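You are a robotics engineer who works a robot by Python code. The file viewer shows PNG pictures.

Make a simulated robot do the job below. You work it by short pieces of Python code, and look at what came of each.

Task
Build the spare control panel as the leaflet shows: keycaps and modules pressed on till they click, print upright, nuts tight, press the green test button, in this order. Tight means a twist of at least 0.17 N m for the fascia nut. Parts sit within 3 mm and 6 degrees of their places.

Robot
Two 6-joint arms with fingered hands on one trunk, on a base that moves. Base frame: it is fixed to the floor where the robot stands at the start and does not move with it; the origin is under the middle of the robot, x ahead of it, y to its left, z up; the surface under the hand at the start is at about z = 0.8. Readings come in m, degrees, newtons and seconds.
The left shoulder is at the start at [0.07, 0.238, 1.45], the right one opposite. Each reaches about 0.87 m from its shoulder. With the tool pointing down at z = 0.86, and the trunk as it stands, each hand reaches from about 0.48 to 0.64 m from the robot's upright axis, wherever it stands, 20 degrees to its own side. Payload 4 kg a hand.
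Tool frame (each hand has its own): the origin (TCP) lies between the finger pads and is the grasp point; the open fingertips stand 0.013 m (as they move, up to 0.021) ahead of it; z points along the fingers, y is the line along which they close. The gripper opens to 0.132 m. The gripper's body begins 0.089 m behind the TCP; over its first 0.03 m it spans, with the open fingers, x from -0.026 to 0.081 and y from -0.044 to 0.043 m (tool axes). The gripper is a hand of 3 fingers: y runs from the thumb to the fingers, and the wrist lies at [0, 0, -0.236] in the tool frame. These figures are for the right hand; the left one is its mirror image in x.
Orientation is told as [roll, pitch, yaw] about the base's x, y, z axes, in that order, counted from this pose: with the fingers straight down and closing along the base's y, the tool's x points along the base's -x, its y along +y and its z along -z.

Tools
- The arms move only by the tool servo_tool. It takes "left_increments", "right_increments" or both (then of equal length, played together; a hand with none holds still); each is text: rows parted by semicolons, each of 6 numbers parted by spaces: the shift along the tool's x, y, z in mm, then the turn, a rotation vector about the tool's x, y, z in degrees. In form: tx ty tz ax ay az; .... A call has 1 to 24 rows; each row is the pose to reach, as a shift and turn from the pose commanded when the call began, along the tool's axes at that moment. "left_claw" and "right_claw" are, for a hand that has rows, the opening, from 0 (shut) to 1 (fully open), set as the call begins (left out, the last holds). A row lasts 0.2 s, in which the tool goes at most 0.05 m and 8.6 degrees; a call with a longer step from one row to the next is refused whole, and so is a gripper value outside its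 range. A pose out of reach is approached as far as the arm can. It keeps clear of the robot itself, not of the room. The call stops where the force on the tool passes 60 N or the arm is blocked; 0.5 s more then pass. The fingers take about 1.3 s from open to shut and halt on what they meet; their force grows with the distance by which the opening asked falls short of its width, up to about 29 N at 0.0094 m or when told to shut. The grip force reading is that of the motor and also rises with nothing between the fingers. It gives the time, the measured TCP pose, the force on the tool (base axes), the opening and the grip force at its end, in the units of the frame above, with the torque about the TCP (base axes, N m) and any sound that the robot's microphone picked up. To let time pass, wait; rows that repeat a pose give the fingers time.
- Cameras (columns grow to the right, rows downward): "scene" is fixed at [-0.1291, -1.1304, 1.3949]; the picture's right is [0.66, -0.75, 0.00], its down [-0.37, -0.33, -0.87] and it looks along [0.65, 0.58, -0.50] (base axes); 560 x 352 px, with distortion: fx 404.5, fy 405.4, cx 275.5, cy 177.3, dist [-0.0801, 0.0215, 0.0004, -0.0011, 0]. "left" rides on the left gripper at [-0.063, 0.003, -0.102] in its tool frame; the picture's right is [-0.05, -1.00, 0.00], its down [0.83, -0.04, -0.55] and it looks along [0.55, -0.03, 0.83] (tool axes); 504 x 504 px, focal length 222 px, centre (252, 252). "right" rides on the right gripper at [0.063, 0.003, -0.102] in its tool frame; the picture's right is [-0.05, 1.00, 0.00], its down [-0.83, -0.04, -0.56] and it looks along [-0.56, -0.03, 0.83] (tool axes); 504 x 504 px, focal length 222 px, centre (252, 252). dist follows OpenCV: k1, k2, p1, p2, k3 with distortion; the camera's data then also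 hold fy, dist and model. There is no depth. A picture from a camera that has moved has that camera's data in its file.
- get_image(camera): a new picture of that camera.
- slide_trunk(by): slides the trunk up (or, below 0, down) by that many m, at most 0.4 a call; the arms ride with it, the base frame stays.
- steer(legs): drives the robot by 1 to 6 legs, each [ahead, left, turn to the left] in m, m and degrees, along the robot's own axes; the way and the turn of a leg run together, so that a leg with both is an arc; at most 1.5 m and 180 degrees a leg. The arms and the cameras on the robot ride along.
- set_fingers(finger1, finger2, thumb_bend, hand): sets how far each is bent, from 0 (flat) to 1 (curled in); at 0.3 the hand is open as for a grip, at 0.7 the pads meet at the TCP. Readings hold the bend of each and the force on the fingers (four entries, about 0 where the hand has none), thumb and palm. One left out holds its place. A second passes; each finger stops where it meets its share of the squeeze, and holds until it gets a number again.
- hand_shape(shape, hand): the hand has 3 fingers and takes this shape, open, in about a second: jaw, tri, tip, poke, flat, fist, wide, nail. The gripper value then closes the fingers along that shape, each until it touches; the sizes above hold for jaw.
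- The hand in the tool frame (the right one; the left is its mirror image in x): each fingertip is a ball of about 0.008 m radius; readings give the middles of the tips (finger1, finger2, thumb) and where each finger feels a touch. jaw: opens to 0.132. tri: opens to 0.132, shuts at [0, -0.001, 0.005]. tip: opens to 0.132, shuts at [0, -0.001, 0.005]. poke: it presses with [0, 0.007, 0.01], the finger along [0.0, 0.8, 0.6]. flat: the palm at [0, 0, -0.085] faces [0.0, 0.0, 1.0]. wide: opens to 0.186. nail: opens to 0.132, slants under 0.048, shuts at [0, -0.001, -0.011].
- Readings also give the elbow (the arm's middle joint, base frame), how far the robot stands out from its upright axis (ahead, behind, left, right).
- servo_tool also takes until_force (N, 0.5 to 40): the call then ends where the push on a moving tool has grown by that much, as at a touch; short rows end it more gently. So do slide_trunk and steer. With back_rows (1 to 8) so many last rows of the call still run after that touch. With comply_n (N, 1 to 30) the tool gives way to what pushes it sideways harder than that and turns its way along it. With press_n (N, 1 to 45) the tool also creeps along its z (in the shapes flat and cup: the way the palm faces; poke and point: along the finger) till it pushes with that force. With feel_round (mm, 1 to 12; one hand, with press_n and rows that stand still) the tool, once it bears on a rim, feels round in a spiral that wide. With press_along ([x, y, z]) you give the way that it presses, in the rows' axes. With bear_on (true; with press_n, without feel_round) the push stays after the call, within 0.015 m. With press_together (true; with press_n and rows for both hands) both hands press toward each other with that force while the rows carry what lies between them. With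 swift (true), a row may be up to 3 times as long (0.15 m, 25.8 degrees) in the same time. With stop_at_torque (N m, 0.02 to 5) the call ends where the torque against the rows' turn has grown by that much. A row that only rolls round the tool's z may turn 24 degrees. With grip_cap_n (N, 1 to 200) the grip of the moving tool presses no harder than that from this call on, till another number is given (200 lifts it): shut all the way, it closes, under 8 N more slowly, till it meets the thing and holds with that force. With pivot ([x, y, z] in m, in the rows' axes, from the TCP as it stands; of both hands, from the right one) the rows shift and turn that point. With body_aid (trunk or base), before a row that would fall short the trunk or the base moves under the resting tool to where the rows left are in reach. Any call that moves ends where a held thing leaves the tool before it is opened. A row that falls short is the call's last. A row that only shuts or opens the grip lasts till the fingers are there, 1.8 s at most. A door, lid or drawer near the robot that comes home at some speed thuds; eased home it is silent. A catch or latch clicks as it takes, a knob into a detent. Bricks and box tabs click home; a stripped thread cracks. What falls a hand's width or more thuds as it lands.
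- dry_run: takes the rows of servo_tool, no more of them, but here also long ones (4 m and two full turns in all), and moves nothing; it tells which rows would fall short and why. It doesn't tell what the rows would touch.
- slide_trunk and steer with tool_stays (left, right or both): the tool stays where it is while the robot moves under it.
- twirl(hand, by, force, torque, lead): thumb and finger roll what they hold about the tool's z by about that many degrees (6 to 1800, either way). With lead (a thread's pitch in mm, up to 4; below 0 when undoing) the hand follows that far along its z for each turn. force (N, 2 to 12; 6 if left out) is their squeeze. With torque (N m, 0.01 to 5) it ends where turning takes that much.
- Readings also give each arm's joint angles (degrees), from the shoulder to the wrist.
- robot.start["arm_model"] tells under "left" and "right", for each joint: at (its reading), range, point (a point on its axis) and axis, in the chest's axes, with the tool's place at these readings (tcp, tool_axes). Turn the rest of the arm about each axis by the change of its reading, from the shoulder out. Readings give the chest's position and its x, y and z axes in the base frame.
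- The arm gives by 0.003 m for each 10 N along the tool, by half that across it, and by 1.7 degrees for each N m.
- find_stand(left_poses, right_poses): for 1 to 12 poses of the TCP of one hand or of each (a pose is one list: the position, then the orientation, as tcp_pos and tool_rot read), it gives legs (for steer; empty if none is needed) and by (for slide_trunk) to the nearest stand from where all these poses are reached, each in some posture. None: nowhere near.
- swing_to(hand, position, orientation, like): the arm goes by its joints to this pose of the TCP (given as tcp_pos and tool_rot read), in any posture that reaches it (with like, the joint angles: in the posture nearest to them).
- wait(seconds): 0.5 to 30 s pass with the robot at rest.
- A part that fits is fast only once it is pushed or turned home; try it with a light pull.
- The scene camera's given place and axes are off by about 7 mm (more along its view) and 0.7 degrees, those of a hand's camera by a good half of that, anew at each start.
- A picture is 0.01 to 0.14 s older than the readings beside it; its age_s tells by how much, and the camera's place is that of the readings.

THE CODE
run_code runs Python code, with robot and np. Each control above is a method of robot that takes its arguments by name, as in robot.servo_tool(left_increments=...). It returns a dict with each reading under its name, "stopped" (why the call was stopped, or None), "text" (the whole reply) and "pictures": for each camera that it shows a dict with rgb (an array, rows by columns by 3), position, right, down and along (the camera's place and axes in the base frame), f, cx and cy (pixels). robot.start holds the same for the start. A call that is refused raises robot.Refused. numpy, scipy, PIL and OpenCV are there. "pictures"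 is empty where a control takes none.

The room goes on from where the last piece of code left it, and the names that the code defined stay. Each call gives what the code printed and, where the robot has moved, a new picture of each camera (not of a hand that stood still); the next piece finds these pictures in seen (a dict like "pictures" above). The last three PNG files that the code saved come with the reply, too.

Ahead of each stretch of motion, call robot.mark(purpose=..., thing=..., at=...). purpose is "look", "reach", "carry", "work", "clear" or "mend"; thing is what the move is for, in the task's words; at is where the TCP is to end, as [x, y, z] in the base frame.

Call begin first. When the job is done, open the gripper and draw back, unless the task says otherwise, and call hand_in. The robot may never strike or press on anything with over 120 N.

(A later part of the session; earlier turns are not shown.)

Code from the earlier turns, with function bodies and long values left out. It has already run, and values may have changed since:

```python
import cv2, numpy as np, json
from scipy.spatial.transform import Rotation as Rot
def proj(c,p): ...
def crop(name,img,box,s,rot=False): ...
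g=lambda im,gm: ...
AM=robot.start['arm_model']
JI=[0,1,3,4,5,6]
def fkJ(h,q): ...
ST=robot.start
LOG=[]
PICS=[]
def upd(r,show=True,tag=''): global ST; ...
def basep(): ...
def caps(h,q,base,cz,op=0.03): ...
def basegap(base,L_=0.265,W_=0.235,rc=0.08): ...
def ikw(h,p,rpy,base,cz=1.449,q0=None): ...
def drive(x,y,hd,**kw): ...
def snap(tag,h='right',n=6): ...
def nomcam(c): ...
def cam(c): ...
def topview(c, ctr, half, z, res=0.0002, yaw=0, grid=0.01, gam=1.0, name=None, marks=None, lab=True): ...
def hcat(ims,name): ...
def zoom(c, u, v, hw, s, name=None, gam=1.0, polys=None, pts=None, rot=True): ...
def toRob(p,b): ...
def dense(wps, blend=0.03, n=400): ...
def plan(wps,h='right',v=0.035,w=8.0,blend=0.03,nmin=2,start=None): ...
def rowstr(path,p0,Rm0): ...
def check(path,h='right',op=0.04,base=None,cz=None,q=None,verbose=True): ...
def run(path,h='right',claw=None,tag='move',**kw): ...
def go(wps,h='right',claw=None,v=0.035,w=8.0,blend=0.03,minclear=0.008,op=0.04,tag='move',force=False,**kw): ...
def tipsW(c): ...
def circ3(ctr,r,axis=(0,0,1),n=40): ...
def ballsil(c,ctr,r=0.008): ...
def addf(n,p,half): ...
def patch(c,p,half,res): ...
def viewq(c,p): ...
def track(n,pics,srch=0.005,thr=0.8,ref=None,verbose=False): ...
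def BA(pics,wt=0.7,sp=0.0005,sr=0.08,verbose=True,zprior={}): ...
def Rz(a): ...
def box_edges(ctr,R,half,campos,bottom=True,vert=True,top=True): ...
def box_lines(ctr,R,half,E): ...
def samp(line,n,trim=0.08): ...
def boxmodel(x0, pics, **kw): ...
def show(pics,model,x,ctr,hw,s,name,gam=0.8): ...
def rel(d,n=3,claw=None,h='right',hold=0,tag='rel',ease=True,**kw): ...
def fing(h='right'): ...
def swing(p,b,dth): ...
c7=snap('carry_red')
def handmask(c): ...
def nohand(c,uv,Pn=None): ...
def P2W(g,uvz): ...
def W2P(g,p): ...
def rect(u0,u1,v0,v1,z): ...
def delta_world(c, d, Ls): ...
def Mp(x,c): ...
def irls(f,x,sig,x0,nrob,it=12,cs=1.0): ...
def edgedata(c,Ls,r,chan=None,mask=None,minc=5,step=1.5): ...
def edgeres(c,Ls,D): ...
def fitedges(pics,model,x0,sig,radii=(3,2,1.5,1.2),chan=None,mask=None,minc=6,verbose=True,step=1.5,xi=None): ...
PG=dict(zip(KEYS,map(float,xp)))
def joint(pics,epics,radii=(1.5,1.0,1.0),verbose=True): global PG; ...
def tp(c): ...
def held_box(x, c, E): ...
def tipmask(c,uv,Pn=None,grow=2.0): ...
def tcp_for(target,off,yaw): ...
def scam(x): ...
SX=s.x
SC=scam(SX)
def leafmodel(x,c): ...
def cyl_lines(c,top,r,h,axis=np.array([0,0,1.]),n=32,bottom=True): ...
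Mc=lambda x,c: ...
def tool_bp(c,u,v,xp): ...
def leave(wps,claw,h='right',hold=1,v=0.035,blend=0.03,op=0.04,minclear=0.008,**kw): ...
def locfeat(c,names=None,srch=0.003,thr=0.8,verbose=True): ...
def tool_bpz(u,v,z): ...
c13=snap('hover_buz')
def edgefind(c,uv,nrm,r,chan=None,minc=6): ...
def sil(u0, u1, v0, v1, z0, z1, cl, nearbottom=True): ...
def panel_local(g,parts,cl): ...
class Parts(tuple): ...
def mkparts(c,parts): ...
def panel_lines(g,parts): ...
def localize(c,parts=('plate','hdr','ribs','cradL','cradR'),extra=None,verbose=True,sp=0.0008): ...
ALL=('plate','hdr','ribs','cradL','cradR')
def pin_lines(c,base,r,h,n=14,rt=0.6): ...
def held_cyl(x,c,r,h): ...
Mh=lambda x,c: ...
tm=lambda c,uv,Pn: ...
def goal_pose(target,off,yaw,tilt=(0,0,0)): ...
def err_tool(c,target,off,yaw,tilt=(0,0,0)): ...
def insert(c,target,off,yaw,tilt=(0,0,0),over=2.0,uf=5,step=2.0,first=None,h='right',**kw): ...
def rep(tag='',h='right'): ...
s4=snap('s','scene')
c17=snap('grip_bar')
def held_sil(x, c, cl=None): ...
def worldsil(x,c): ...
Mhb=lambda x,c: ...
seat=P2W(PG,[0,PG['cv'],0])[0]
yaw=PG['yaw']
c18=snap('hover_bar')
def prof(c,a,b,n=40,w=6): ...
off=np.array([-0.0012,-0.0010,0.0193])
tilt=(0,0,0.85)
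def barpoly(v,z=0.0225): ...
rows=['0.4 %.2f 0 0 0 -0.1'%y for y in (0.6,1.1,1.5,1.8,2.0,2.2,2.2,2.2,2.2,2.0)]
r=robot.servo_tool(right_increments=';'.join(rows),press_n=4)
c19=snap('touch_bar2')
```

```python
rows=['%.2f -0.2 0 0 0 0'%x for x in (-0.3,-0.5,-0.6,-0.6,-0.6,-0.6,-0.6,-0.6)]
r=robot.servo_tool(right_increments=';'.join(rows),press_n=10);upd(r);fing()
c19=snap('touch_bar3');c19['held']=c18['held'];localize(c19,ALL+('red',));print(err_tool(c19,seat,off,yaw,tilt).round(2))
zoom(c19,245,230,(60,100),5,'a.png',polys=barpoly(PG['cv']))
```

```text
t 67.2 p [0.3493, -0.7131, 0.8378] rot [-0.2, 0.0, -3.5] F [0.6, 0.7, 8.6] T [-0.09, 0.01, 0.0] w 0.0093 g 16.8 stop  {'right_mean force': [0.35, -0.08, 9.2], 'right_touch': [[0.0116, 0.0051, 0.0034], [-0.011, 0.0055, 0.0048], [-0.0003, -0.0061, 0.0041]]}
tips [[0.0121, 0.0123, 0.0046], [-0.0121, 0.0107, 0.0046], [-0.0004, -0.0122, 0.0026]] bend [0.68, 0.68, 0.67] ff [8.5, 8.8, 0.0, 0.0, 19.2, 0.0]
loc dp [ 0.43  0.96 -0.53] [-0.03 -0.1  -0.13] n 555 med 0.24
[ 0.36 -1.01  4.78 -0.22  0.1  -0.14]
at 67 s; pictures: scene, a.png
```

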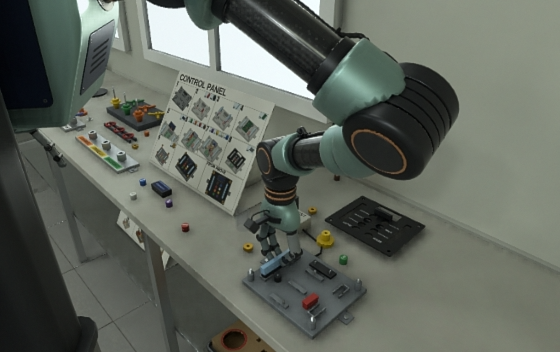

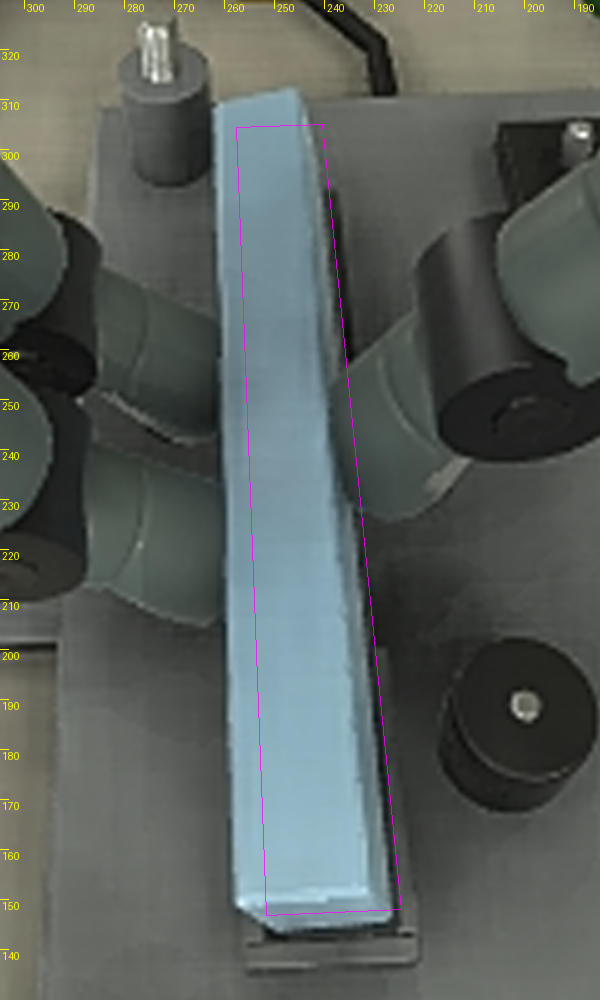

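```python
def bar_lines(x,c,side):
    # x: top centre in tool (3), turns (3); blue body 100 x 12 x 15.6
    p,Rm=tp(c);Rl=Rot.from_rotvec(x[3:6],degrees=True).as_matrix();o=p+Rm@x[:3];A=Rm@Rl;L_,W_,H_=0.0500,0.00595,x[6]
    ls=[[[-L_,-W_,0],[-L_,W_,0]],[[L_,-W_,H_],[L_,W_,H_]]]
    for s in (-1,1):
        z=H_ if s==side else 0;ls.append([[-L_,s*W_,z],[L_,s*W_,z]])
    return [o+np.array(l)@A.T for l in ls]
blue=lambda f:(f[...,2]-f[...,0])*3+f[...,2]*0.4
for c in (c17,c18): 
    x=fitedges([c],lambda x,c:bar_lines(x,c,0),[-0.001,-0.0007,-0.003,0,0,0.7,0.0156],[.002,.002,.0005,5,0.5,3,.0005],mask=tipmask,step=1,chan=blue)
Mr=lambda x,c:bar_lines(x,c,-1)
xr_=fitedges([c19],Mr,[-0.001,0.002,-0.0032,14,0,0.7,0.0156],[.002,.002,.0005,5,0.5,3,.0003],mask=tipmask,step=1,chan=blue,radii=(4,3,2,1.5,1))
zoom(c19,245,230,(40,95),6,'a.png',polys=Mr(xr_,c19),gam=0.7)
zoom(c19,242,150,(28,22),14,'b.png',polys=Mr(xr_,c19),gam=0.7)
p,Rm=tp(c19);Rl=Rot.from_rotvec(xr_[3:6],degrees=True).as_matrix()
for s in (-1,1): print([ (W2P(PG,p+Rm@(xr_[:3]+Rl@[e*0.05,s*0.006,0.0225]))[0]*1000).round(1) for e in (1,-1)])
```

```text
fit [-0.0005 -0.0005 -0.0029  2.3227  0.0405  0.5924  0.0156] sd [0.0001 0.     0.0002 1.5084 0.2912 0.0498 0.0005] n 126 med 0.08 inl 1.0
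fit [-0.0011 -0.0009 -0.003   2.9294  0.3233  0.8332  0.0156] sd [0.0001 0.     0.0002 1.4656 0.2919 0.0508 0.0005] n 125 med 0.09 inl 1.0
fit [-0.0011  0.001  -0.0035 11.5959 -0.2543  0.6439  0.0156] sd [0.0001 0.     0.0003 0.3098 0.3468 0.0586 0.0003] n 123 med 0.09 inl 0.99
[array([-49.6,  58.3,   6.4]), array([50.4, 58.5,  7.2])]
[array([-49.6,  70.1,   4. ]), array([50.4, 70.2,  4.7])]
at 67 s; pictures: a.png, b.png
```

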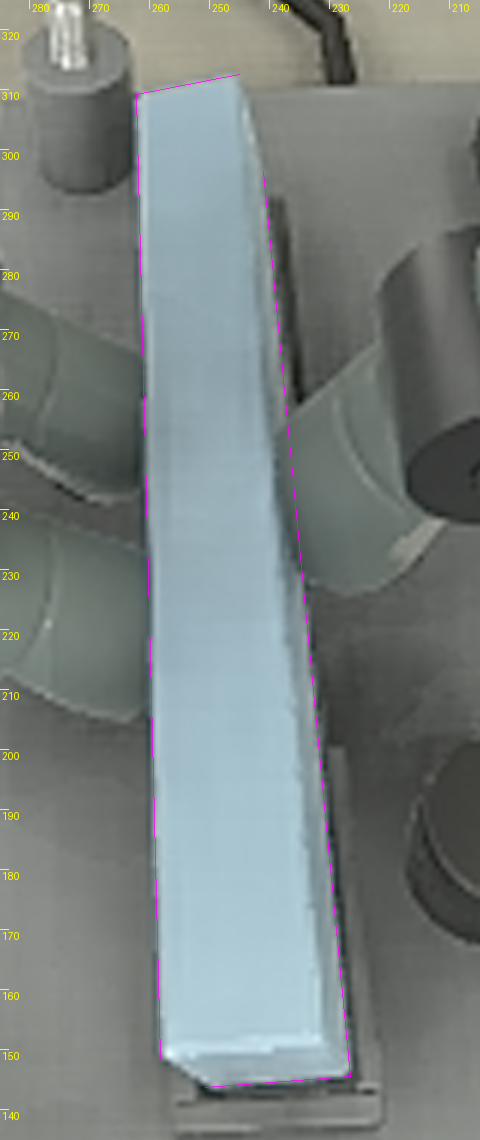

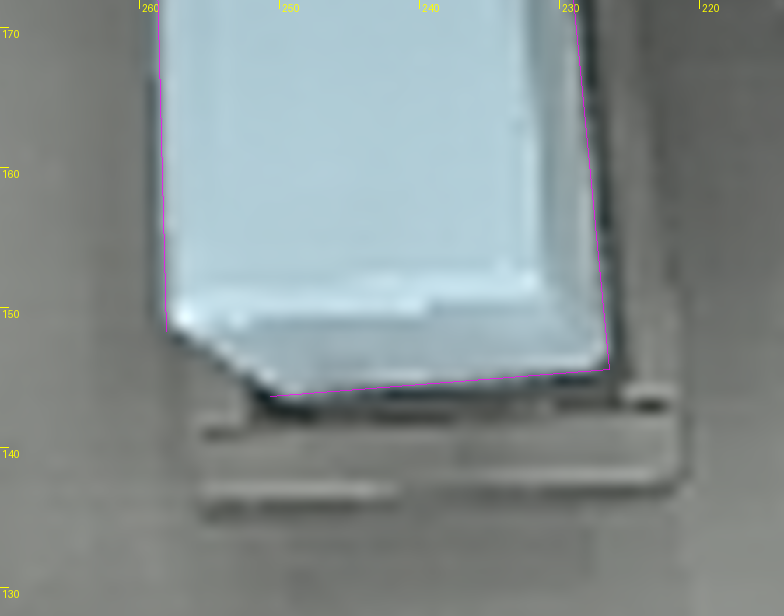

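```python
robot.mark(purpose='mend',thing='light bar',at=[0.349,-0.712,0.842])
def baroff(x): return x[:3]+Rot.from_rotvec(x[3:6],degrees=True).apply([0,0,0.0225])
off=baroff(xr_);tilt=(xr_[3]-1,0,xr_[5])
d=err_tool(c19,seat+[0,0,0.0095],off,yaw,tilt);print(d.round(2));d[2]-=2.7
rows=[d*[0,0,0.6,0,0,0],d*[.4,.4,0.9,.4,.4,.4],d*[.8,.8,1,.8,.8,.8],d,d]
r=robot.servo_tool(right_increments=';'.join(' '.join('%.2f'%z for z in x) for x in rows));upd(r);fing()
c20=snap('hover_bar2');c20['held']=c18['held'];localize(c20,ALL+('red',))
xr_=fitedges([c20],Mr,xr_,[.002,.002,.0005,5,0.5,3,.0003],mask=tipmask,step=1,chan=blue,radii=(4,3,2,1.5,1))
def barcorners(c,x):
    p,Rm=tp(c);Rl=Rot.from_rotvec(x[3:6],degrees=True).as_matrix()
    for s in (-1,1): print([ (W2P(PG,p+Rm@(x[:3]+Rl@[e*0.05,s*0.006,0.0225]))[0]*1000).round(1) for e in (1,-1)])
barcorners(c20,xr_);print(err_tool(c20,seat,baroff(xr_),yaw,(xr_[3],0,xr_[5])).round(2))
zoom(c20,245,230,(60,100),5,'a.png',polys=Mr(xr_,c20)+panel_lines(PG,c20['parts']),gam=0.7)
```

```text
[  0.36  -2.    -4.25 -10.82   0.04   0.07]
 t 68.5 p [0.3492, -0.7145, 0.8407] rot [10.7, 0.1, -3.7] F [0.6, -0.2, 0.1] T [0.01, 0.01, -0.02] w 0.0092 g 15.3 stop  {'right_touch': [[0.0119, 0.0057, 0.0037], [-0.0111, 0.0048, 0.0051], [0.0004, -0.0066, 0.0043]]}
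tips [[0.0117, 0.0107, 0.0044], [-0.0117, 0.0104, 0.0049], [-0.0005, -0.0125, 0.0028]] bend [0.69, 0.69, 0.67] ff [6.7, 7.2, 0.1, 0.1, 14.0, 0.0]
loc dp [0.2  0.08 1.12] [-0.02 -0.04 -0.1 ] n 527 med 0.21
fit [-0.0012 -0.0009 -0.0029  6.1709  0.6204  0.7882  0.0156] sd [0.0001 0.     0.0003 0.2548 0.3527 0.0531 0.0003] n 125 med 0.11 inl 1.0
[array([-50.1,  60. ,   9. ]), array([49.9, 59.7,  7.7])]
[array([-50.1,  72. ,  10. ]), array([49.9, 71.7,  8.6])]
[-0.05 -0.16  9.    4.51 -0.06 -0.26]
at 68 s; pictures: scene, right, a.png
```

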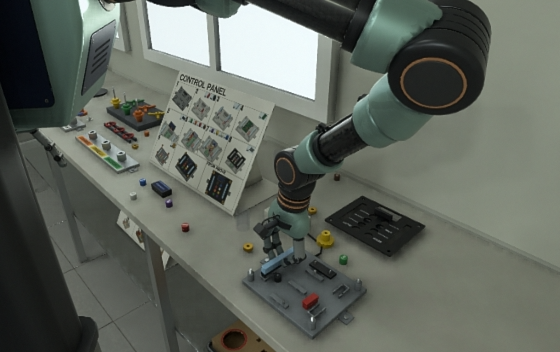

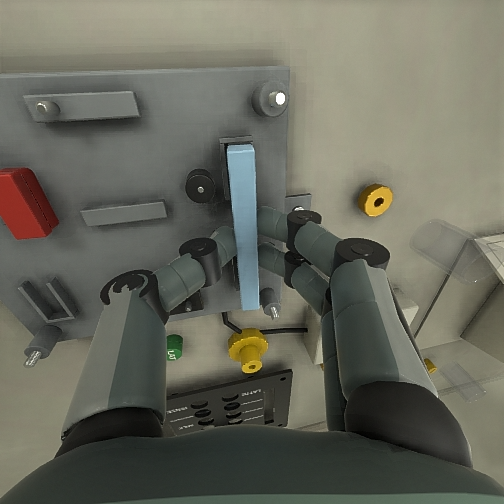

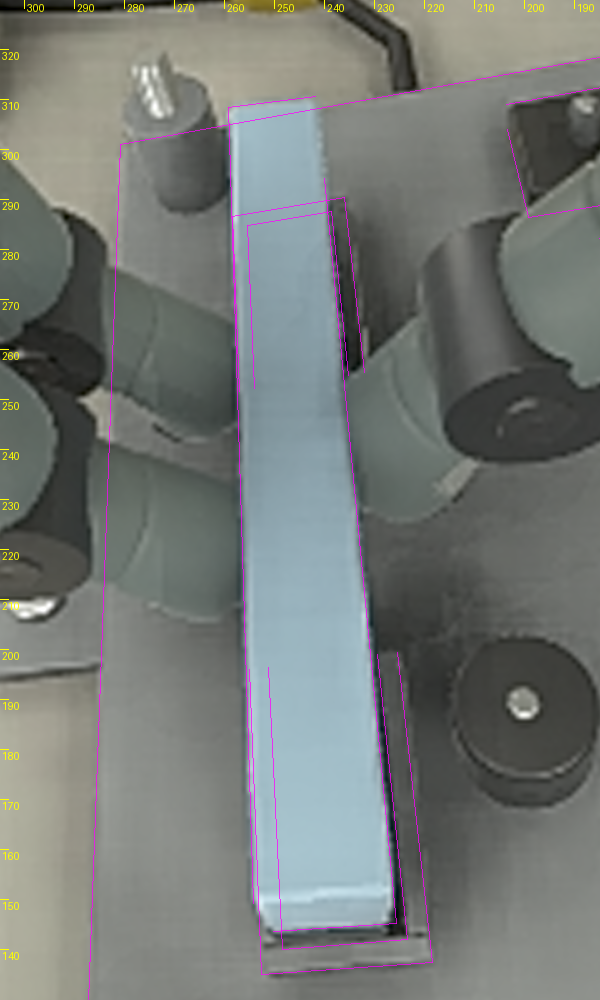

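```python
def bar_lines2(x,c):
    p,Rm=tp(c);Rl=Rot.from_rotvec(x[3:6],degrees=True).as_matrix();o=p+Rm@x[:3];A=Rm@Rl;L_,W_,H_=0.0500,x[7],x[6]
    ls=[[[-L_,-W_,0],[-L_,W_,0]],[[L_,-W_*.8,H_],[L_,W_*.8,H_]]]
    for s in (-1,1): ls+=[[[-L_,s*W_,0],[L_,s*W_,0]]]+[[[L_-0.0003,s*W_,0.001],[L_-0.0003,s*W_,H_-0.001]]]*3
    return [o+np.array(l)@A.T for l in ls]
ims=[]
for c in (c17,c18,c20):
    x=fitedges([c],bar_lines2,[-0.001,-0.0007,-0.003,2,0,0.7,0.0156,0.00595],[.002,.002,.0005,5,0.5,3,.0005,.0002],mask=tipmask,step=0.7,chan=blue,radii=(2,1.5,1,1))
    ims.append(zoom(c,242,150,(20,16),12,polys=bar_lines2(x,c),gam=0.7))
hcat(ims,'a.png');xr_=x;barcorners(c20,x);print(err_tool(c20,seat,baroff(x),yaw,(x[3],0,x[5])).round(2))
```

```text
fit [-0.0006 -0.0005 -0.0031  2.0243  0.3419  0.6066  0.0163  0.0059] sd [0.0001 0.     0.0003 0.298  0.3342 0.0442 0.0004 0.    ] n 179 med 0.09 inl 1.0
fit [-0.0012 -0.0009 -0.0031  2.2633  0.5337  0.8646  0.0159  0.0059] sd [0.0001 0.     0.0003 0.301  0.3352 0.0441 0.0004 0.    ] n 178 med 0.08 inl 1.0
fit [-0.0013 -0.001  -0.0027  3.429   0.5277  0.7764  0.0157  0.006 ] sd [0.0001 0.     0.0003 0.3082 0.3335 0.044  0.0004 0.    ] n 180 med 0.09 inl 1.0
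[array([-50. ,  61.1,   8.7]), array([50. , 60.8,  7.4])]
[array([-50. ,  73. ,  10.2]), array([50. , 72.7,  9. ])]
[ 0.03 -0.22  8.91  7.25 -0.05 -0.25]
at 68 s; pictures: a.png
```

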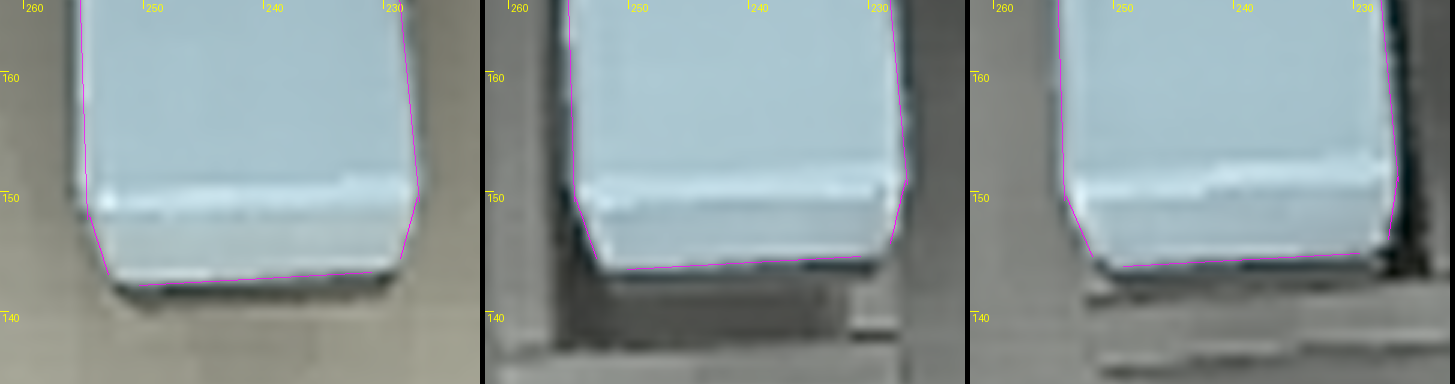

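```python
robot.mark(purpose='work',thing='light bar',at=[0.350,-0.713,0.833])
off=baroff(xr_);tilt=(xr_[3],0.3,xr_[5])
d=err_tool(c20,seat+[0,0,0.009],off,yaw,tilt);r=rel(d,n=2,ease=False)
c21=snap('hover_bar3');c21['held']=c18['held'];localize(c21,ALL+('red',))
xr_=fitedges([c21],bar_lines2,xr_,[.002,.002,.0003,5,0.3,3,.0003,.0001],mask=tipmask,step=0.7,chan=blue,radii=(2,1.5,1,1));barcorners(c21,xr_)
off=baroff(xr_);tilt=(xr_[3],0.3,xr_[5]);e=err_tool(c21,seat+[0,0,0.009],off,yaw,tilt);print(e.round(2))
if np.abs(e[:2]).max()<0.7:
    r=insert(c21,seat,off,yaw,tilt,over=4,uf=7)
    c22=snap('touch_bar4');c22['held']=c18['held'];localize(c22,ALL+('red',))
    x=fitedges([c22],bar_lines2,xr_,[.002,.002,.0005,5,0.5,3,.0003,.0001],mask=tipmask,step=0.7,chan=blue,radii=(3,2,1.5,1,1));barcorners(c22,x)
    zoom(c22,245,230,(60,100),5,'a.png',polys=barpoly(PG['cv']))
```

```text
rel t 69.3 p [0.3471, -0.7139, 0.8429] rot [3.5, -0.2, -3.3] F [-0.4, 0.7, -0.9] T [-0.02, 0.0, 0.01] w 0.0092 g 16.0 stop  {'right_touch': [[0.0119, 0.0051, 0.0042], [-0.0107, 0.0042, 0.0049], [-0.0003, -0.0069, 0.0038]]}
loc dp [ 0.9   0.74 -0.8 ] [-0.07 -0.04 -0.05] n 534 med 0.24
fit [-0.0014 -0.0011 -0.0027  2.7281  0.5967  0.8819  0.0159  0.006 ] sd [0.0001 0.     0.0002 0.3053 0.2199 0.0438 0.0003 0.    ] n 178 med 0.09 inl 1.0
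[array([-51.3,  59.7,   9.3]), array([48.7, 59.9,  8.6])]
[array([-51.3,  71.7,   9.5]), array([48.7, 71.9,  8.8])]
[-1.29  0.27  0.09  0.71 -0.08  0.11]
at 69 s; pictures: scene, right
```

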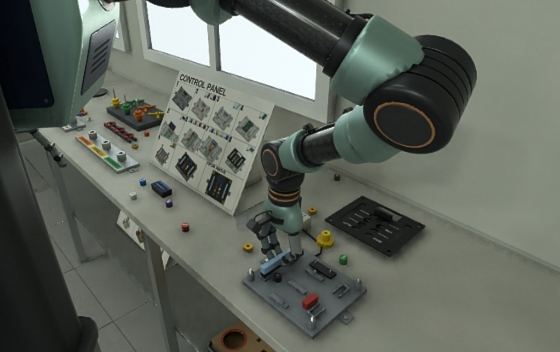

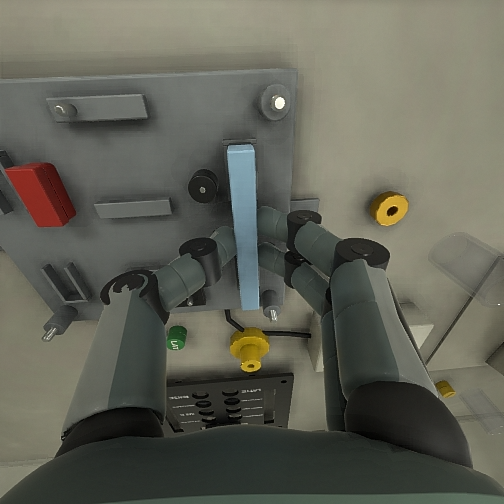

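```python
b,cz=basep();q0=np.array(ST['right_joint angles'])
def qof(p,Rm): return ikw('right',p,Rm,b,cz,q0)[0][JI]
def apply(p,Rm,d): return p+Rm@np.array(d[:3])/1000,Rm@Rot.from_rotvec(d[3:],degrees=True).as_matrix()
def ik(h,p,R,q0=None,n=30):
    m=AM[h];q=np.array(m['at'] if q0 is None else q0,float)
    lo=np.array([m['range'][i][0] for i in JI]);hi=np.array([m['range'][i][1] for i in JI])
    for it in range(n):
        pe,Re,_,J=fkJ(h,q)
        e=np.r_[p-pe,Rot.from_matrix(R@Re.T).as_rotvec()*0.2]
        if np.linalg.norm(e)<1e-5: break
        d=np.degrees(np.linalg.solve(J.T@J+1e-6*np.eye(6),J.T@e))
        d*=min(1,25/np.abs(d).max())
        q[JI]=np.clip(q[JI]+d,lo,hi)
    return q,np.linalg.norm(e)*1000
q18,q19,q20,q21=[qof(*tp(c)) for c in (c18,c19,c20,c21)]
print('prev',(q20-q19).round(2));print('cmd',(qof(*apply(*tp(c20),d))-q20).round(2));print('act',(q21-q20).round(2))
print('down 9',(qof(*apply(*tp(c21),[0,0,9,0,0,0]))-q21).round(2),'corr',(qof(*apply(*tp(c21),e))-q21).round(2))
_,Re,_,J=fkJ('right',q0);print('mm per deg (tool axes)\n',(Re.T@J[:3]*17.45).round(1))
for L_ in LOG[-9:]: print(L_['t'],L_['right_joint angles'],L_['right_tcp_pos'],L_['chest position'],L_['robot x, y, heading'])
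```

```text
prev [-11.76  13.69  -0.54   3.93  25.37   8.62]
cmd [  7.18  -7.85   1.45  -2.04 -16.78  -4.67]
act [  7.04  -7.9    1.56  -2.08 -16.77  -4.86]
down 9 [ 1.68 -3.44 -1.73 -0.57 -1.04 -3.25] corr [ 0.84 -0.75 -0.06 -0.24 -1.59 -0.37]
mm per deg (tool axes)
 [[-6.1 -4.5  3.2  3.3 -0.7 -0. ]
 [ 7.7 -0.9  7.1  0.6  4.1  0. ]
 [-1.4 -1.5 -3.4 -0.  -0.   0. ]]
54.6 [14.4, 41.0, 0.0, 56.8, 40.4, -78.6, -50.8] [0.6683, -0.654, 0.8531] [-0.053, -0.5909, 1.4003] [-0.0588, -0.5931, 48.1]
56.9 [17.6, 38.0, 0.0, 48.5, 37.6, -74.0, -54.4] [0.6682, -0.6523, 0.8219] [-0.0527, -0.5906, 1.4003] [-0.0588, -0.5931, 48.1]
58.5 [17.6, 38.0, 0.0, 48.5, 37.6, -73.9, -54.4] [0.6684, -0.6522, 0.8218] [-0.0526, -0.5906, 1.4003] [-0.0588, -0.5931, 48.1]
61.6 [-50.8, 51.4, 0.0, 120.6, 33.9, -62.3, -12.1] [0.3511, -0.7141, 0.8441] [-0.0536, -0.5917, 1.4016] [-0.0588, -0.5931, 48.1]
63.3 [-50.4, 49.9, 0.0, 119.9, 33.3, -62.2, -12.9] [0.3489, -0.7156, 0.8401] [-0.054, -0.5921, 1.4015] [-0.0588, -0.5931, 48.1]
65.4 [-49.9, 49.0, 0.0, 119.8, 32.8, -63.0, -13.5] [0.348, -0.7139, 0.839] [-0.0541, -0.5927, 1.3994] [-0.0588, -0.5931, 48.1]
67.2 [-49.4, 48.3, 0.0, 119.4, 32.8, -63.3, -14.2] [0.3493, -0.7131, 0.8378] [-0.0543, -0.5917, 1.4008] [-0.0588, -0.5931, 48.1]
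68.5 [-61.3, 62.1, 0.0, 118.8, 35.6, -37.9, -4.7] [0.3492, -0.7145, 0.8407] [-0.0532, -0.5915, 1.3995] [-0.0588, -0.5931, 48.1]
69.3 [-54.1, 54.0, 0.0, 120.4, 34.3, -54.9, -10.3] [0.3471, -0.7139, 0.8429] [-0.0536, -0.5914, 1.3995] [-0.0588, -0.5931, 48.1]
at 69 s; pictures: none, as the robot has not moved
```

```python
def barlook(tag,parts=ALL+('red',),x=None):
    global xr_,off,tilt
    c=snap(tag);c['held']=c18['held'];localize(c,parts)
    xr_=fitedges([c],bar_lines2,xr_,[.002,.002,.0003,5,0.3,3,.0003,.0001],mask=tipmask,step=0.7,chan=blue,radii=(3,2,1.5,1,1));barcorners(c,xr_)
    off=baroff(xr_);tilt=(xr_[3],0.3,xr_[5]);return c
r=rel(err_tool(c21,seat+[0,0,0.008],off,yaw,tilt),n=1,hold=1,ease=False)
c22=barlook('hb4');e=err_tool(c22,seat+[0,0,0.008],off,yaw,tilt);print(e.round(2))
if np.abs(e[:2]).max()<0.7:
    r=insert(c22,seat,off,yaw,tilt,over=4,uf=5,step=1.5)
    c23=barlook('tb4')
    zoom(c23,245,230,(60,100),5,'a.png',polys=barpoly(PG['cv']))
```

```text
rel t 70.6 p [0.3509, -0.7133, 0.8417] rot [3.2, -0.5, -3.4] F [-0.5, 0.0, -0.3] T [0.01, -0.01, 0.02] w 0.0092 g 15.9 stop  {'right_touch': [[0.012, 0.0051, 0.0039], [-0.0114, 0.0045, 0.0044], [0.0, -0.0066, 0.0051]]}
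loc dp [-0.31 -0.03 -0.74] [-0.08 -0.04  0.05] n 548 med 0.25
fit [-0.0014 -0.0011 -0.0027  2.8093  0.6704  0.9002  0.0161  0.006 ] sd [0.0001 0.     0.0002 0.2936 0.2197 0.0435 0.0003 0.    ] n 181 med 0.09 inl 1.0
[array([-48.6,  59.6,   8.1]), array([51.4, 59.7,  7.8])]
[array([-48.6,  71.6,   8.1]), array([51.4, 71.7,  7.8])]
[ 1.32  0.31 -0.04  0.31  0.22  0.1 ]
at 71 s; pictures: scene
```

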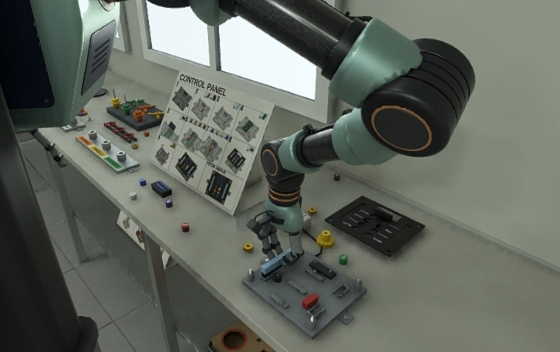

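```python
r=rel(err_tool(c22,seat+[0,0,0.008],off,yaw,tilt),n=1,hold=1,ease=False)
c22=barlook('hb5');e=err_tool(c22,seat+[0,0,0.008],off,yaw,tilt);print(e.round(2))
if np.abs(e[:2]).max()<0.7:
    r=insert(c22,seat,off,yaw,tilt,over=4,uf=5,step=1.5)
    c23=barlook('tb4')
    zoom(c23,245,230,(60,100),5,'a.png',polys=barpoly(PG['cv']))
```

```text
rel t 71.2 p [0.3492, -0.7119, 0.8411] rot [2.8, 0.0, -3.8] F [0.8, -0.3, -0.4] T [-0.01, 0.0, 0.01] w 0.0092 g 16.0 stop  {'right_touch': [[0.0119, 0.0049, 0.0032], [-0.0108, 0.005, 0.0048], [0.0, -0.007, 0.0035]]}
loc dp [ 0.41 -0.64 -0.4 ] [-0.11 -0.03 -0.06] n 558 med 0.26
fit [-0.0014 -0.0011 -0.0028  2.7895  0.7148  0.8992  0.0163  0.006 ] sd [0.0001 0.     0.0002 0.282  0.2192 0.0425 0.0003 0.    ] n 184 med 0.08 inl 1.0
[array([-49.9,  60.6,   8.3]), array([50.1, 59.9,  7.1])]
[array([-49.8,  72.6,   8.3]), array([50.2, 71.9,  7.1])]
[ 0.29 -0.42 -0.3  -0.09 -0.26 -0.43]
height 7.7 first row [ 0.29 -0.43 -0.02 -0.09 -0.26 -0.43]
insert t 73.1 p [0.3486, -0.7122, 0.8377] rot [2.7, -0.5, -3.3] F [-0.6, 1.2, 2.1] T [0.01, 0.06, -0.03] w 0.0086 g 16.2 stop stopped in row 7 (right hand): the force on the tool changed by as much as  {'right_touch': [[0.0123, 0.0056, 0.0037], [-0.0115, 0.0049, 0.0055], [0.0001, -0.0074, 0.0043]]}
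tips [[0.0122, 0.0109, 0.004], [-0.0117, 0.0104, 0.0049], [-0.0001, -0.0131, 0.0033]] bend [0.69, 0.69, 0.67] ff [7.4, 7.3, 0.0, 0.0, 14.6, 0.0]
loc dp [ 1.12 -1.16 -1.44] [-0.03 -0.07 -0.06] n 528 med 0.24
fit [-0.0018 -0.0012 -0.0013  2.4894  2.4142  0.661   0.0161  0.006 ] sd [0.0001 0.     0.0002 0.2846 0.2177 0.0414 0.0003 0.    ] n 192 med 0.1 inl 1.0
[array([-49.6,  59.1,   3.4]), array([50.3, 59.8,  0.2])]
[array([-49.7,  71.1,   3.5]), array([50.3, 71.8,  0.2])]
at 73 s; pictures: scene, right, a.png
```

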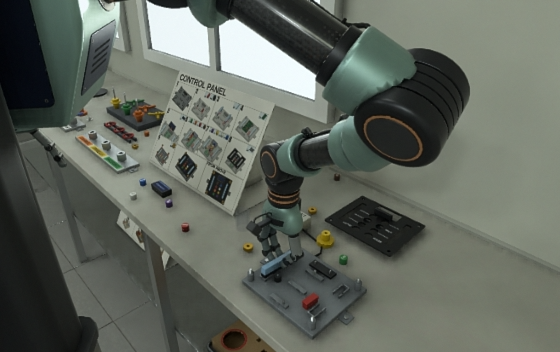

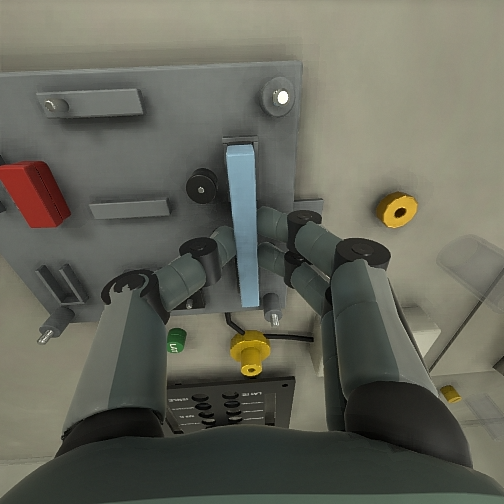

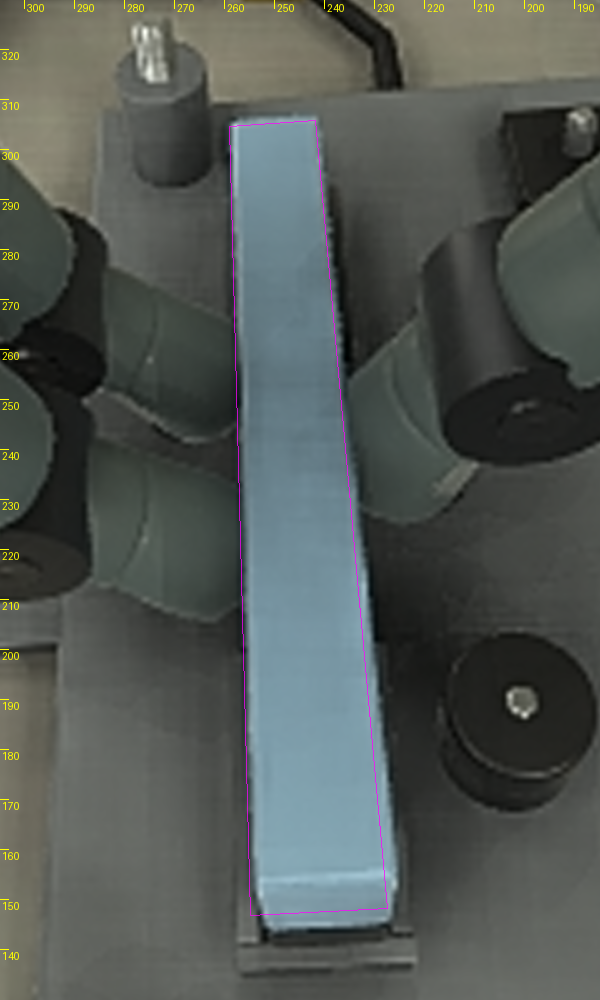

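```python
def bar_lines3(x,c):
    p,Rm=tp(c);Rl=Rot.from_rotvec(x[3:6],degrees=True).as_matrix();o=p+Rm@x[:3];A=Rm@Rl
    return bar_lines2(x,c)
x=fitedges([c23],bar_lines2,[-0.0016,-0.0011,-0.0027,2.5,4,0.66,0.0161,0.006],[.0005,.002,.0005,5,3,3,.0001,.0001],mask=tipmask,step=0.7,chan=blue,radii=(3,2,1.5,1,1));barcorners(c23,x)
zoom(c23,242,150,(25,20),14,'a.png',polys=bar_lines2(x,c23)+panel_lines(PG,c23['parts']),gam=0.7)
```

```text
fit [-0.0019 -0.0011 -0.0028  2.4108  4.2545  0.6951  0.0161  0.0059] sd [0.0001 0.     0.0004 0.2558 0.4082 0.0381 0.0001 0.    ] n 202 med 0.09 inl 1.0
[array([-50.2,  59.1,   6.6]), array([49.5, 59.8,  0.1])]
[array([-50.3,  71.1,   6.6]), array([49.5, 71.8,  0.2])]
at 73 s; pictures: a.png
```

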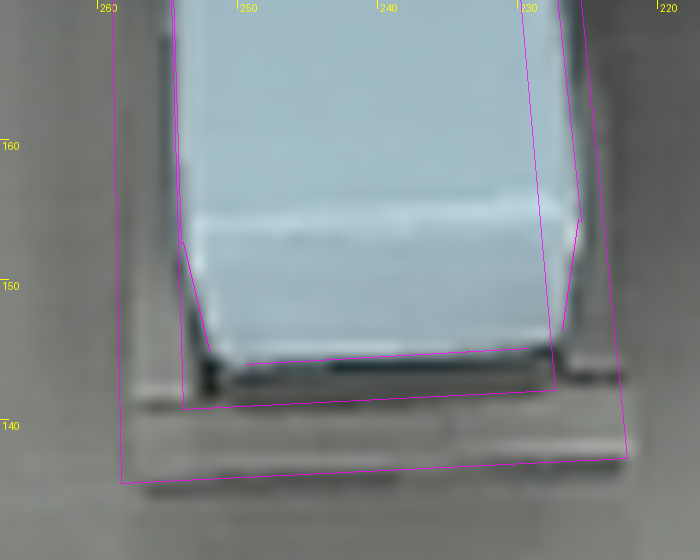

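```python
rows=['%.2f 0.3 0 0 0 0.2'%x for x in (-0.5,-0.9,-1.2,-1.3,-1.3,-1.2,-1.0,-0.8,-0.8,-0.8)]
r=robot.servo_tool(right_increments=';'.join(rows),press_n=7);upd(r);fing()
c23=barlook('tb5')
zoom(c23,245,230,(60,100),5,'a.png',polys=barpoly(PG['cv']))
```

```text
t 75.4 p [0.3483, -0.714, 0.8348] rot [2.7, -0.6, -3.2] F [1.0, -0.6, 8.0] T [-0.01, 0.02, 0.06] w 0.0088 g 15.8 stop  {'right_mean force': [-0.05, -0.92, 6.88], 'right_touch': [[0.012, 0.0047, 0.0041], [-0.0111, 0.0051, 0.0053], [-0.0002, -0.0073, 0.004]]}
tips [[0.0117, 0.0115, 0.0052], [-0.0117, 0.0104, 0.0049], [0.0, -0.0121, 0.003]] bend [0.69, 0.69, 0.67] ff [6.2, 7.8, 0.0, 0.1, 15.1, 0.1]
loc dp [1.6  1.05 0.65] [-0.02 -0.04 -0.06] n 539 med 0.28
fit [-0.002  -0.0012 -0.0017  2.7699  2.3745  0.7582  0.0163  0.0061] sd [0.0001 0.     0.0002 0.2783 0.2169 0.041  0.0003 0.    ] n 192 med 0.09 inl 1.0
[array([-49.3,  59.4,   2.9]), array([50.6, 60.1, -0.1])]
[array([-49.4,  71.4,   2.9]), array([50.6, 72.1, -0.1])]
at 75 s; pictures: scene, a.png
```

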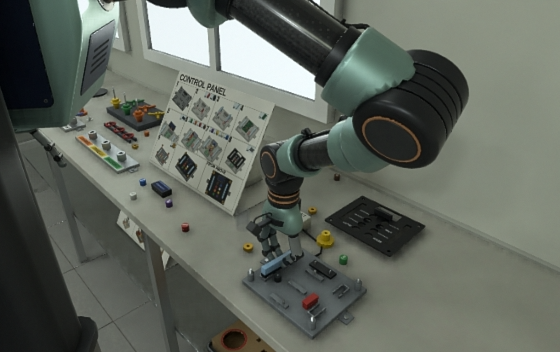

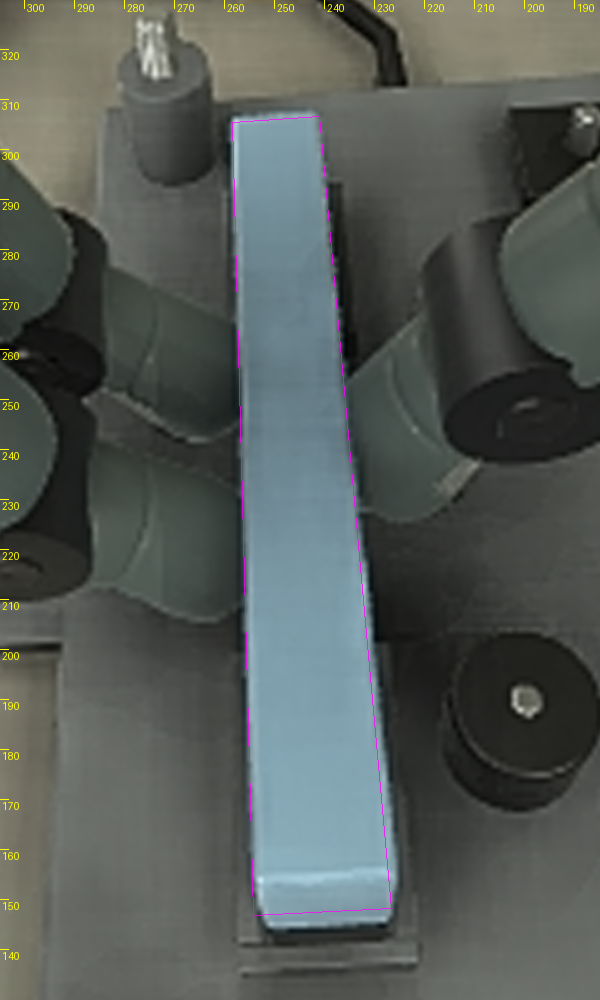

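```python
x=fitedges([c23],bar_lines2,[-0.0016,-0.0011,-0.0027,2.5,4,0.66,0.0161,0.006],[.0005,.002,.0005,5,3,3,.0001,.0001],mask=tipmask,step=0.7,chan=blue,radii=(3,2,1.5,1,1));barcorners(c23,x)
c23b=snap('n',n=30);c23b['dp']=c23['dp']
a=zoom(c23b,241,148,(22,18),16,gam=0.6)
b_=zoom(c23b,241,148,(22,18),16,gam=0.6,polys=panel_lines(PG,c23['parts']))
hcat([a,b_],'a.png')
u,v=proj(cam(c13),P2W(PG,[-0.05,PG['cv'],0.007]))[0];a=zoom(c13,u,v+3,(22,18),16,gam=0.6)
u,v=proj(cam(c18),P2W(PG,[-0.05,-PG['cv'],0.007]))[0]
u,v=proj(cam(c7),P2W(PG,[-0.042,PG['cv'],0.004]))[0];b_=zoom(c7,u,v,(22,18),16,gam=0.6)
hcat([a,b_],'b.png')
s5=snap('s','scene',n=20);crop('c.png',g(s5['rgb'],0.7),(250,245,310,290),16)
```

```text
fit [-0.0019 -0.0011 -0.003   2.5973  3.7356  0.7727  0.0161  0.006 ] sd [0.     0.     0.0004 0.2654 0.4129 0.0388 0.0001 0.    ] n 198 med 0.1 inl 1.0
[array([-49.9,  59.5,   5.4]), array([50. , 60.2,  0. ])]
[array([-49.9,  71.5,   5.5]), array([49.9, 72.2,  0. ])]
at 75 s; pictures: a.png, b.png, c.png
```

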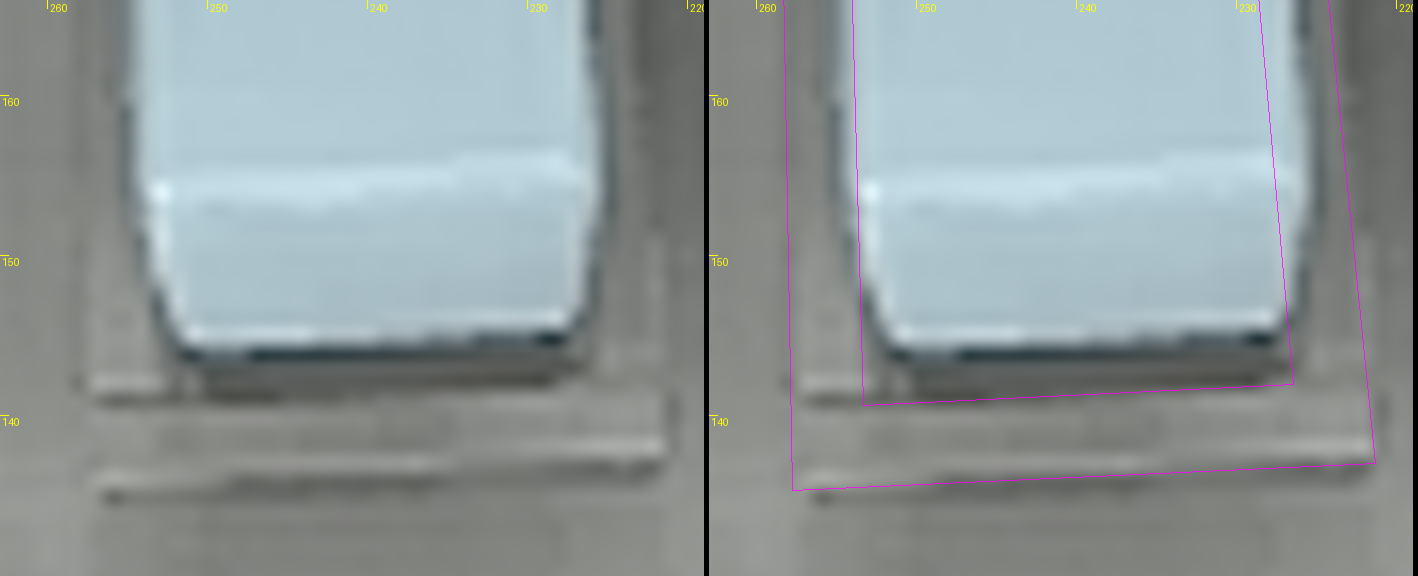

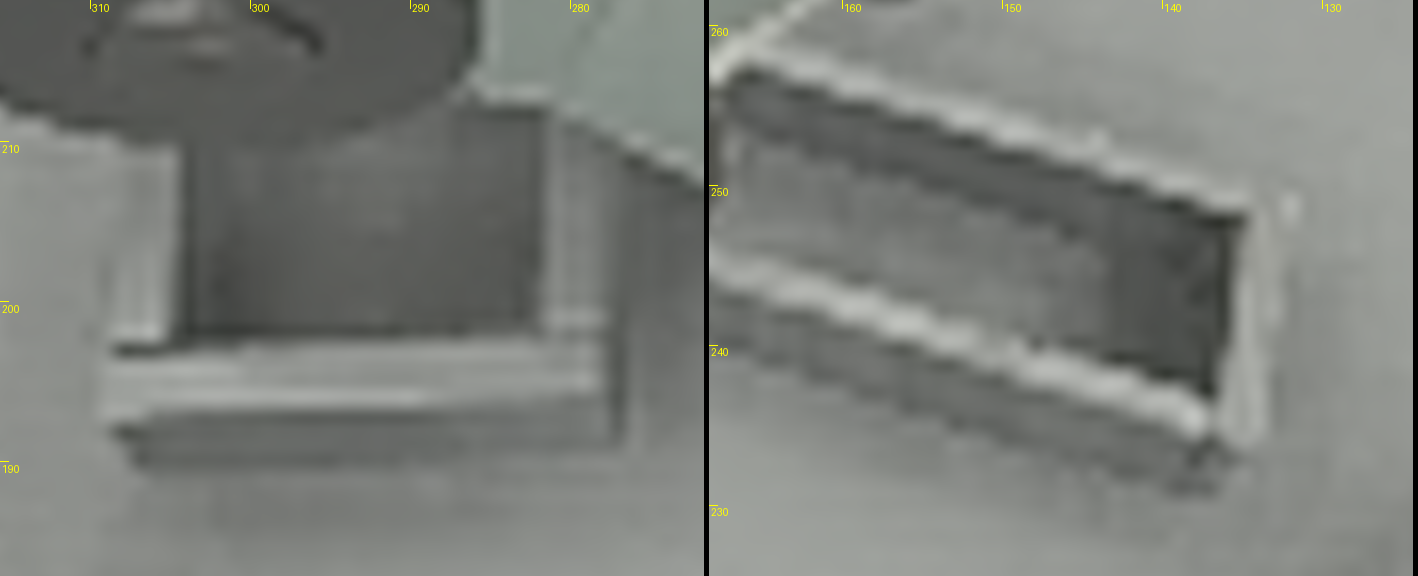

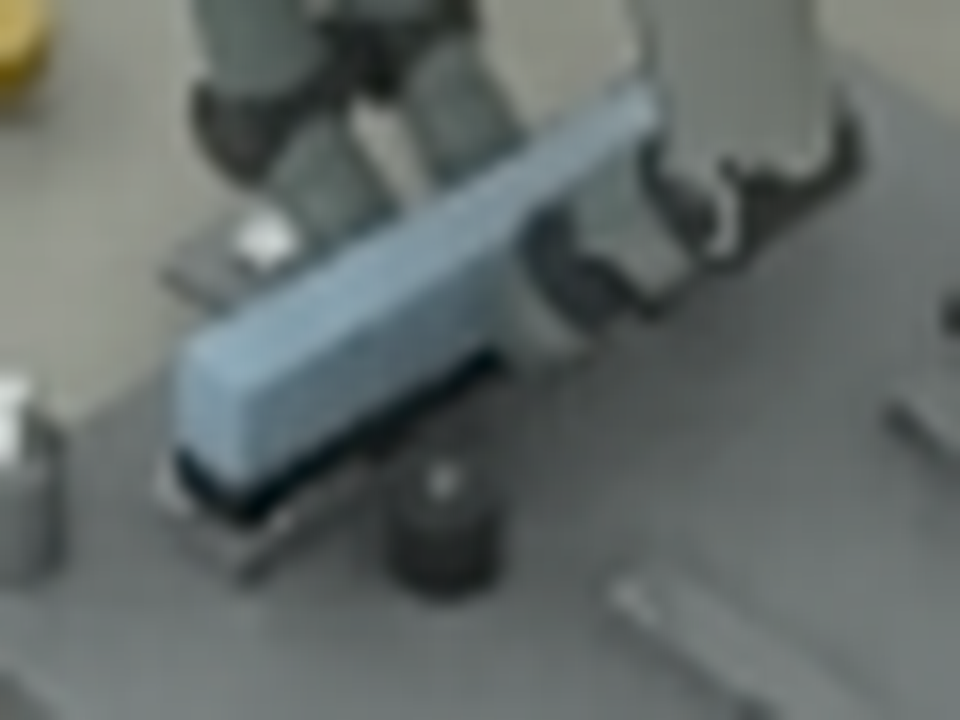

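```python
rows=['0 0.2 0 0 %.1f 0.4'%a for a in (-0.7,-1.4,-2,-2.5,-2.5,-2.5,-2.5,-2.5)]
r=robot.servo_tool(right_increments=';'.join(rows),press_n=15);upd(r);fing()
def barlook(tag,parts=ALL+('red',)):
    global xr_,off,tilt
    c=snap(tag);c['held']=c18['held'];localize(c,parts)
    xr_=fitedges([c],bar_lines2,[-0.0016,-0.0011,-0.0027,2.5,xr_[4],0.66,0.0161,0.006],[.002,.002,.0006,5,3,3,.0001,.0001],mask=tipmask,step=0.7,chan=blue,radii=(4,3,2,1.5,1,1));barcorners(c,xr_)
    off=baroff(xr_);tilt=tuple(xr_[3:6]);return c
c23=barlook('tb6')
zoom(c23,245,230,(60,100),5,'a.png',polys=barpoly(PG['cv']))
```

```text
t 77.2 p [0.3495, -0.7142, 0.8354] rot [2.7, -2.9, -3.7] F [0.4, -2.0, 12.2] T [-0.03, 0.07, 0.02] w 0.0109 g 20.4 stop  {'right_mean force': [0.79, -2.24, 14.79], 'right_touch': [[0.0119, 0.0049, 0.0037], [-0.0112, 0.0055, 0.0041], [-0.0003, -0.0077, 0.0036]]}
tips [[0.0121, 0.0101, 0.0037], [-0.0117, 0.0104, 0.0049], [0.0, -0.0121, 0.003]] bend [0.69, 0.69, 0.66] ff [9.6, 10.4, 0.1, 0.0, 21.6, 0.0]
loc dp [ 0.29  1.26 -0.97] [-0.02 -0.06 -0.09] n 540 med 0.26
fit [-0.0025 -0.0012 -0.0032  2.6666  5.2935  0.3624  0.0161  0.006 ] sd [0.0001 0.     0.0004 0.2545 0.4385 0.0373 0.0001 0.    ] n 208 med 0.08 inl 1.0
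[array([-49.3,  59.4,   4.1]), array([50.6, 60. ,  0. ])]
[array([-49.3,  71.4,   4.1]), array([50.6, 72. ,  0. ])]
at 77 s; pictures: scene, a.png
```

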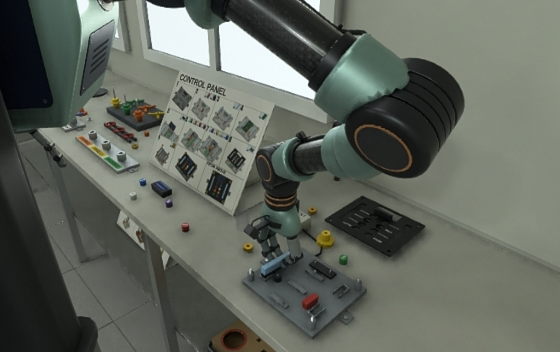

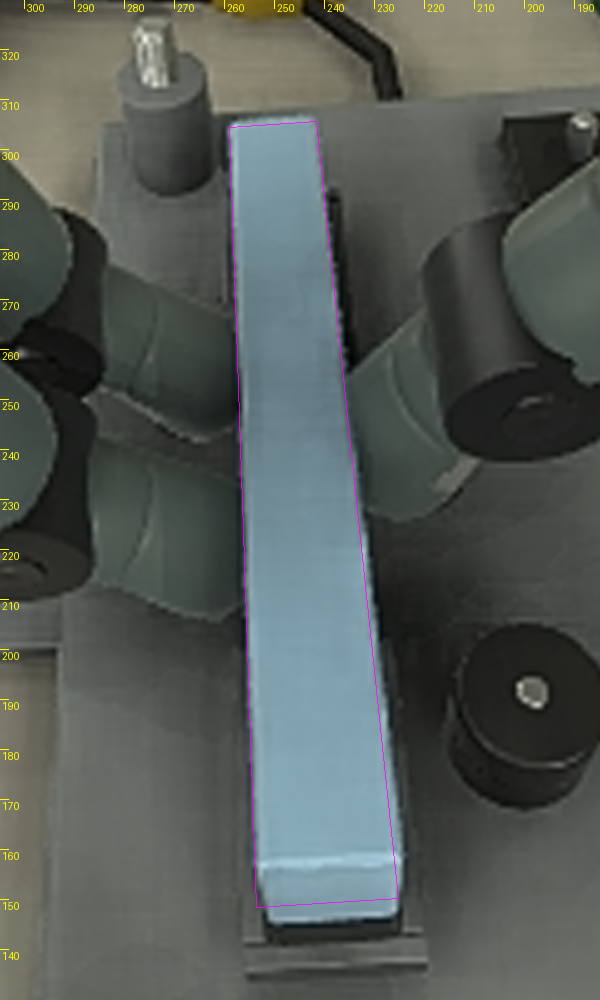

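```python
def scene_snap(n=30):
    s=snap('scene%d'%len(PICS),'scene',n=n)
    for a in ('position','right','down','along'): s[a]=SC[a]
    return s
s6=scene_snap()
# refine the scene camera on the base's edges, in the picture with only the two modules on it
s4c=dict(s4);s4c.pop('E',None);cl_=W2P(PG,SC['position'])[0];qp=Parts(ALL+('red',));qp.cl=cl_;Lsc=panel_lines(PG,qp)
def Ms(x,c):
    k=scam(SX+x)
    for a in ('position','right','down','along'): c[a]=k[a]
    return Lsc
x=fitedges([s4c],Ms,np.zeros(6),[.002]*3+[.003]*3,radii=(1.5,1,1),step=1);SX=SX+x;SC=scam(SX)
for a in ('position','right','down','along'): s6[a]=SC[a]
def barworld(hn,hf,H=0.0225):
    th=np.arctan2(hn-hf,0.1);ax=np.array([np.cos(th),0,-np.sin(th)]);up=np.array([np.sin(th),0,np.cos(th)]);o=np.array([0.0003,PG['cv'],(hn+hf)/2])
    f=lambda a,b,z:o+ax*a*0.05+np.array([0,b*0.006,0])+up*z
    return [P2W(PG,[f(1,1,H),f(-1,1,H),f(-1,1,H-0.016),f(-1,-1,H-0.016),f(1,-1,H-0.016)])]
u,v=proj(SC,P2W(PG,[-0.03,PG['cv'],0.012]))[0]
hcat([zoom(s6,u,v,(16,16),14,rot=False,gam=0.7,polys=barworld(hn,0)+Lsc) for hn in (0.002,0.0045,0.007)],'a.png')
def Msb(x,c):
    l=barworld(x[0],x[1])[0];mid=lambda a,b,t:a+(b-a)*t
    return [np.array([mid(l[0],l[1],.3),l[1]]),np.array([l[2],l[3]]),np.array([l[3],mid(l[3],l[4],.3)])]
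fitedges([s6],Msb,[0.005,0],[.003,.0005],chan=blue,radii=(1.5,1,1),step=0.7)
c24=snap('n',n=30);c24['dp']=c23['dp'];zoom(c24,239,150,(24,18),18,'b.png',gam=0.6,polys=panel_lines(PG,c23['parts']))
```

```text
fit [-0.0052  0.0016  0.0032 -0.0028 -0.0025 -0.0008] sd [0.0008 0.0008 0.0012 0.0012 0.0012 0.001 ] n 658 med 0.19 inl 0.86
fit [0.0091 0.0008] sd [0.0003 0.0004] n 64 med 0.17 inl 1.0
at 77 s; pictures: a.png, b.png
```

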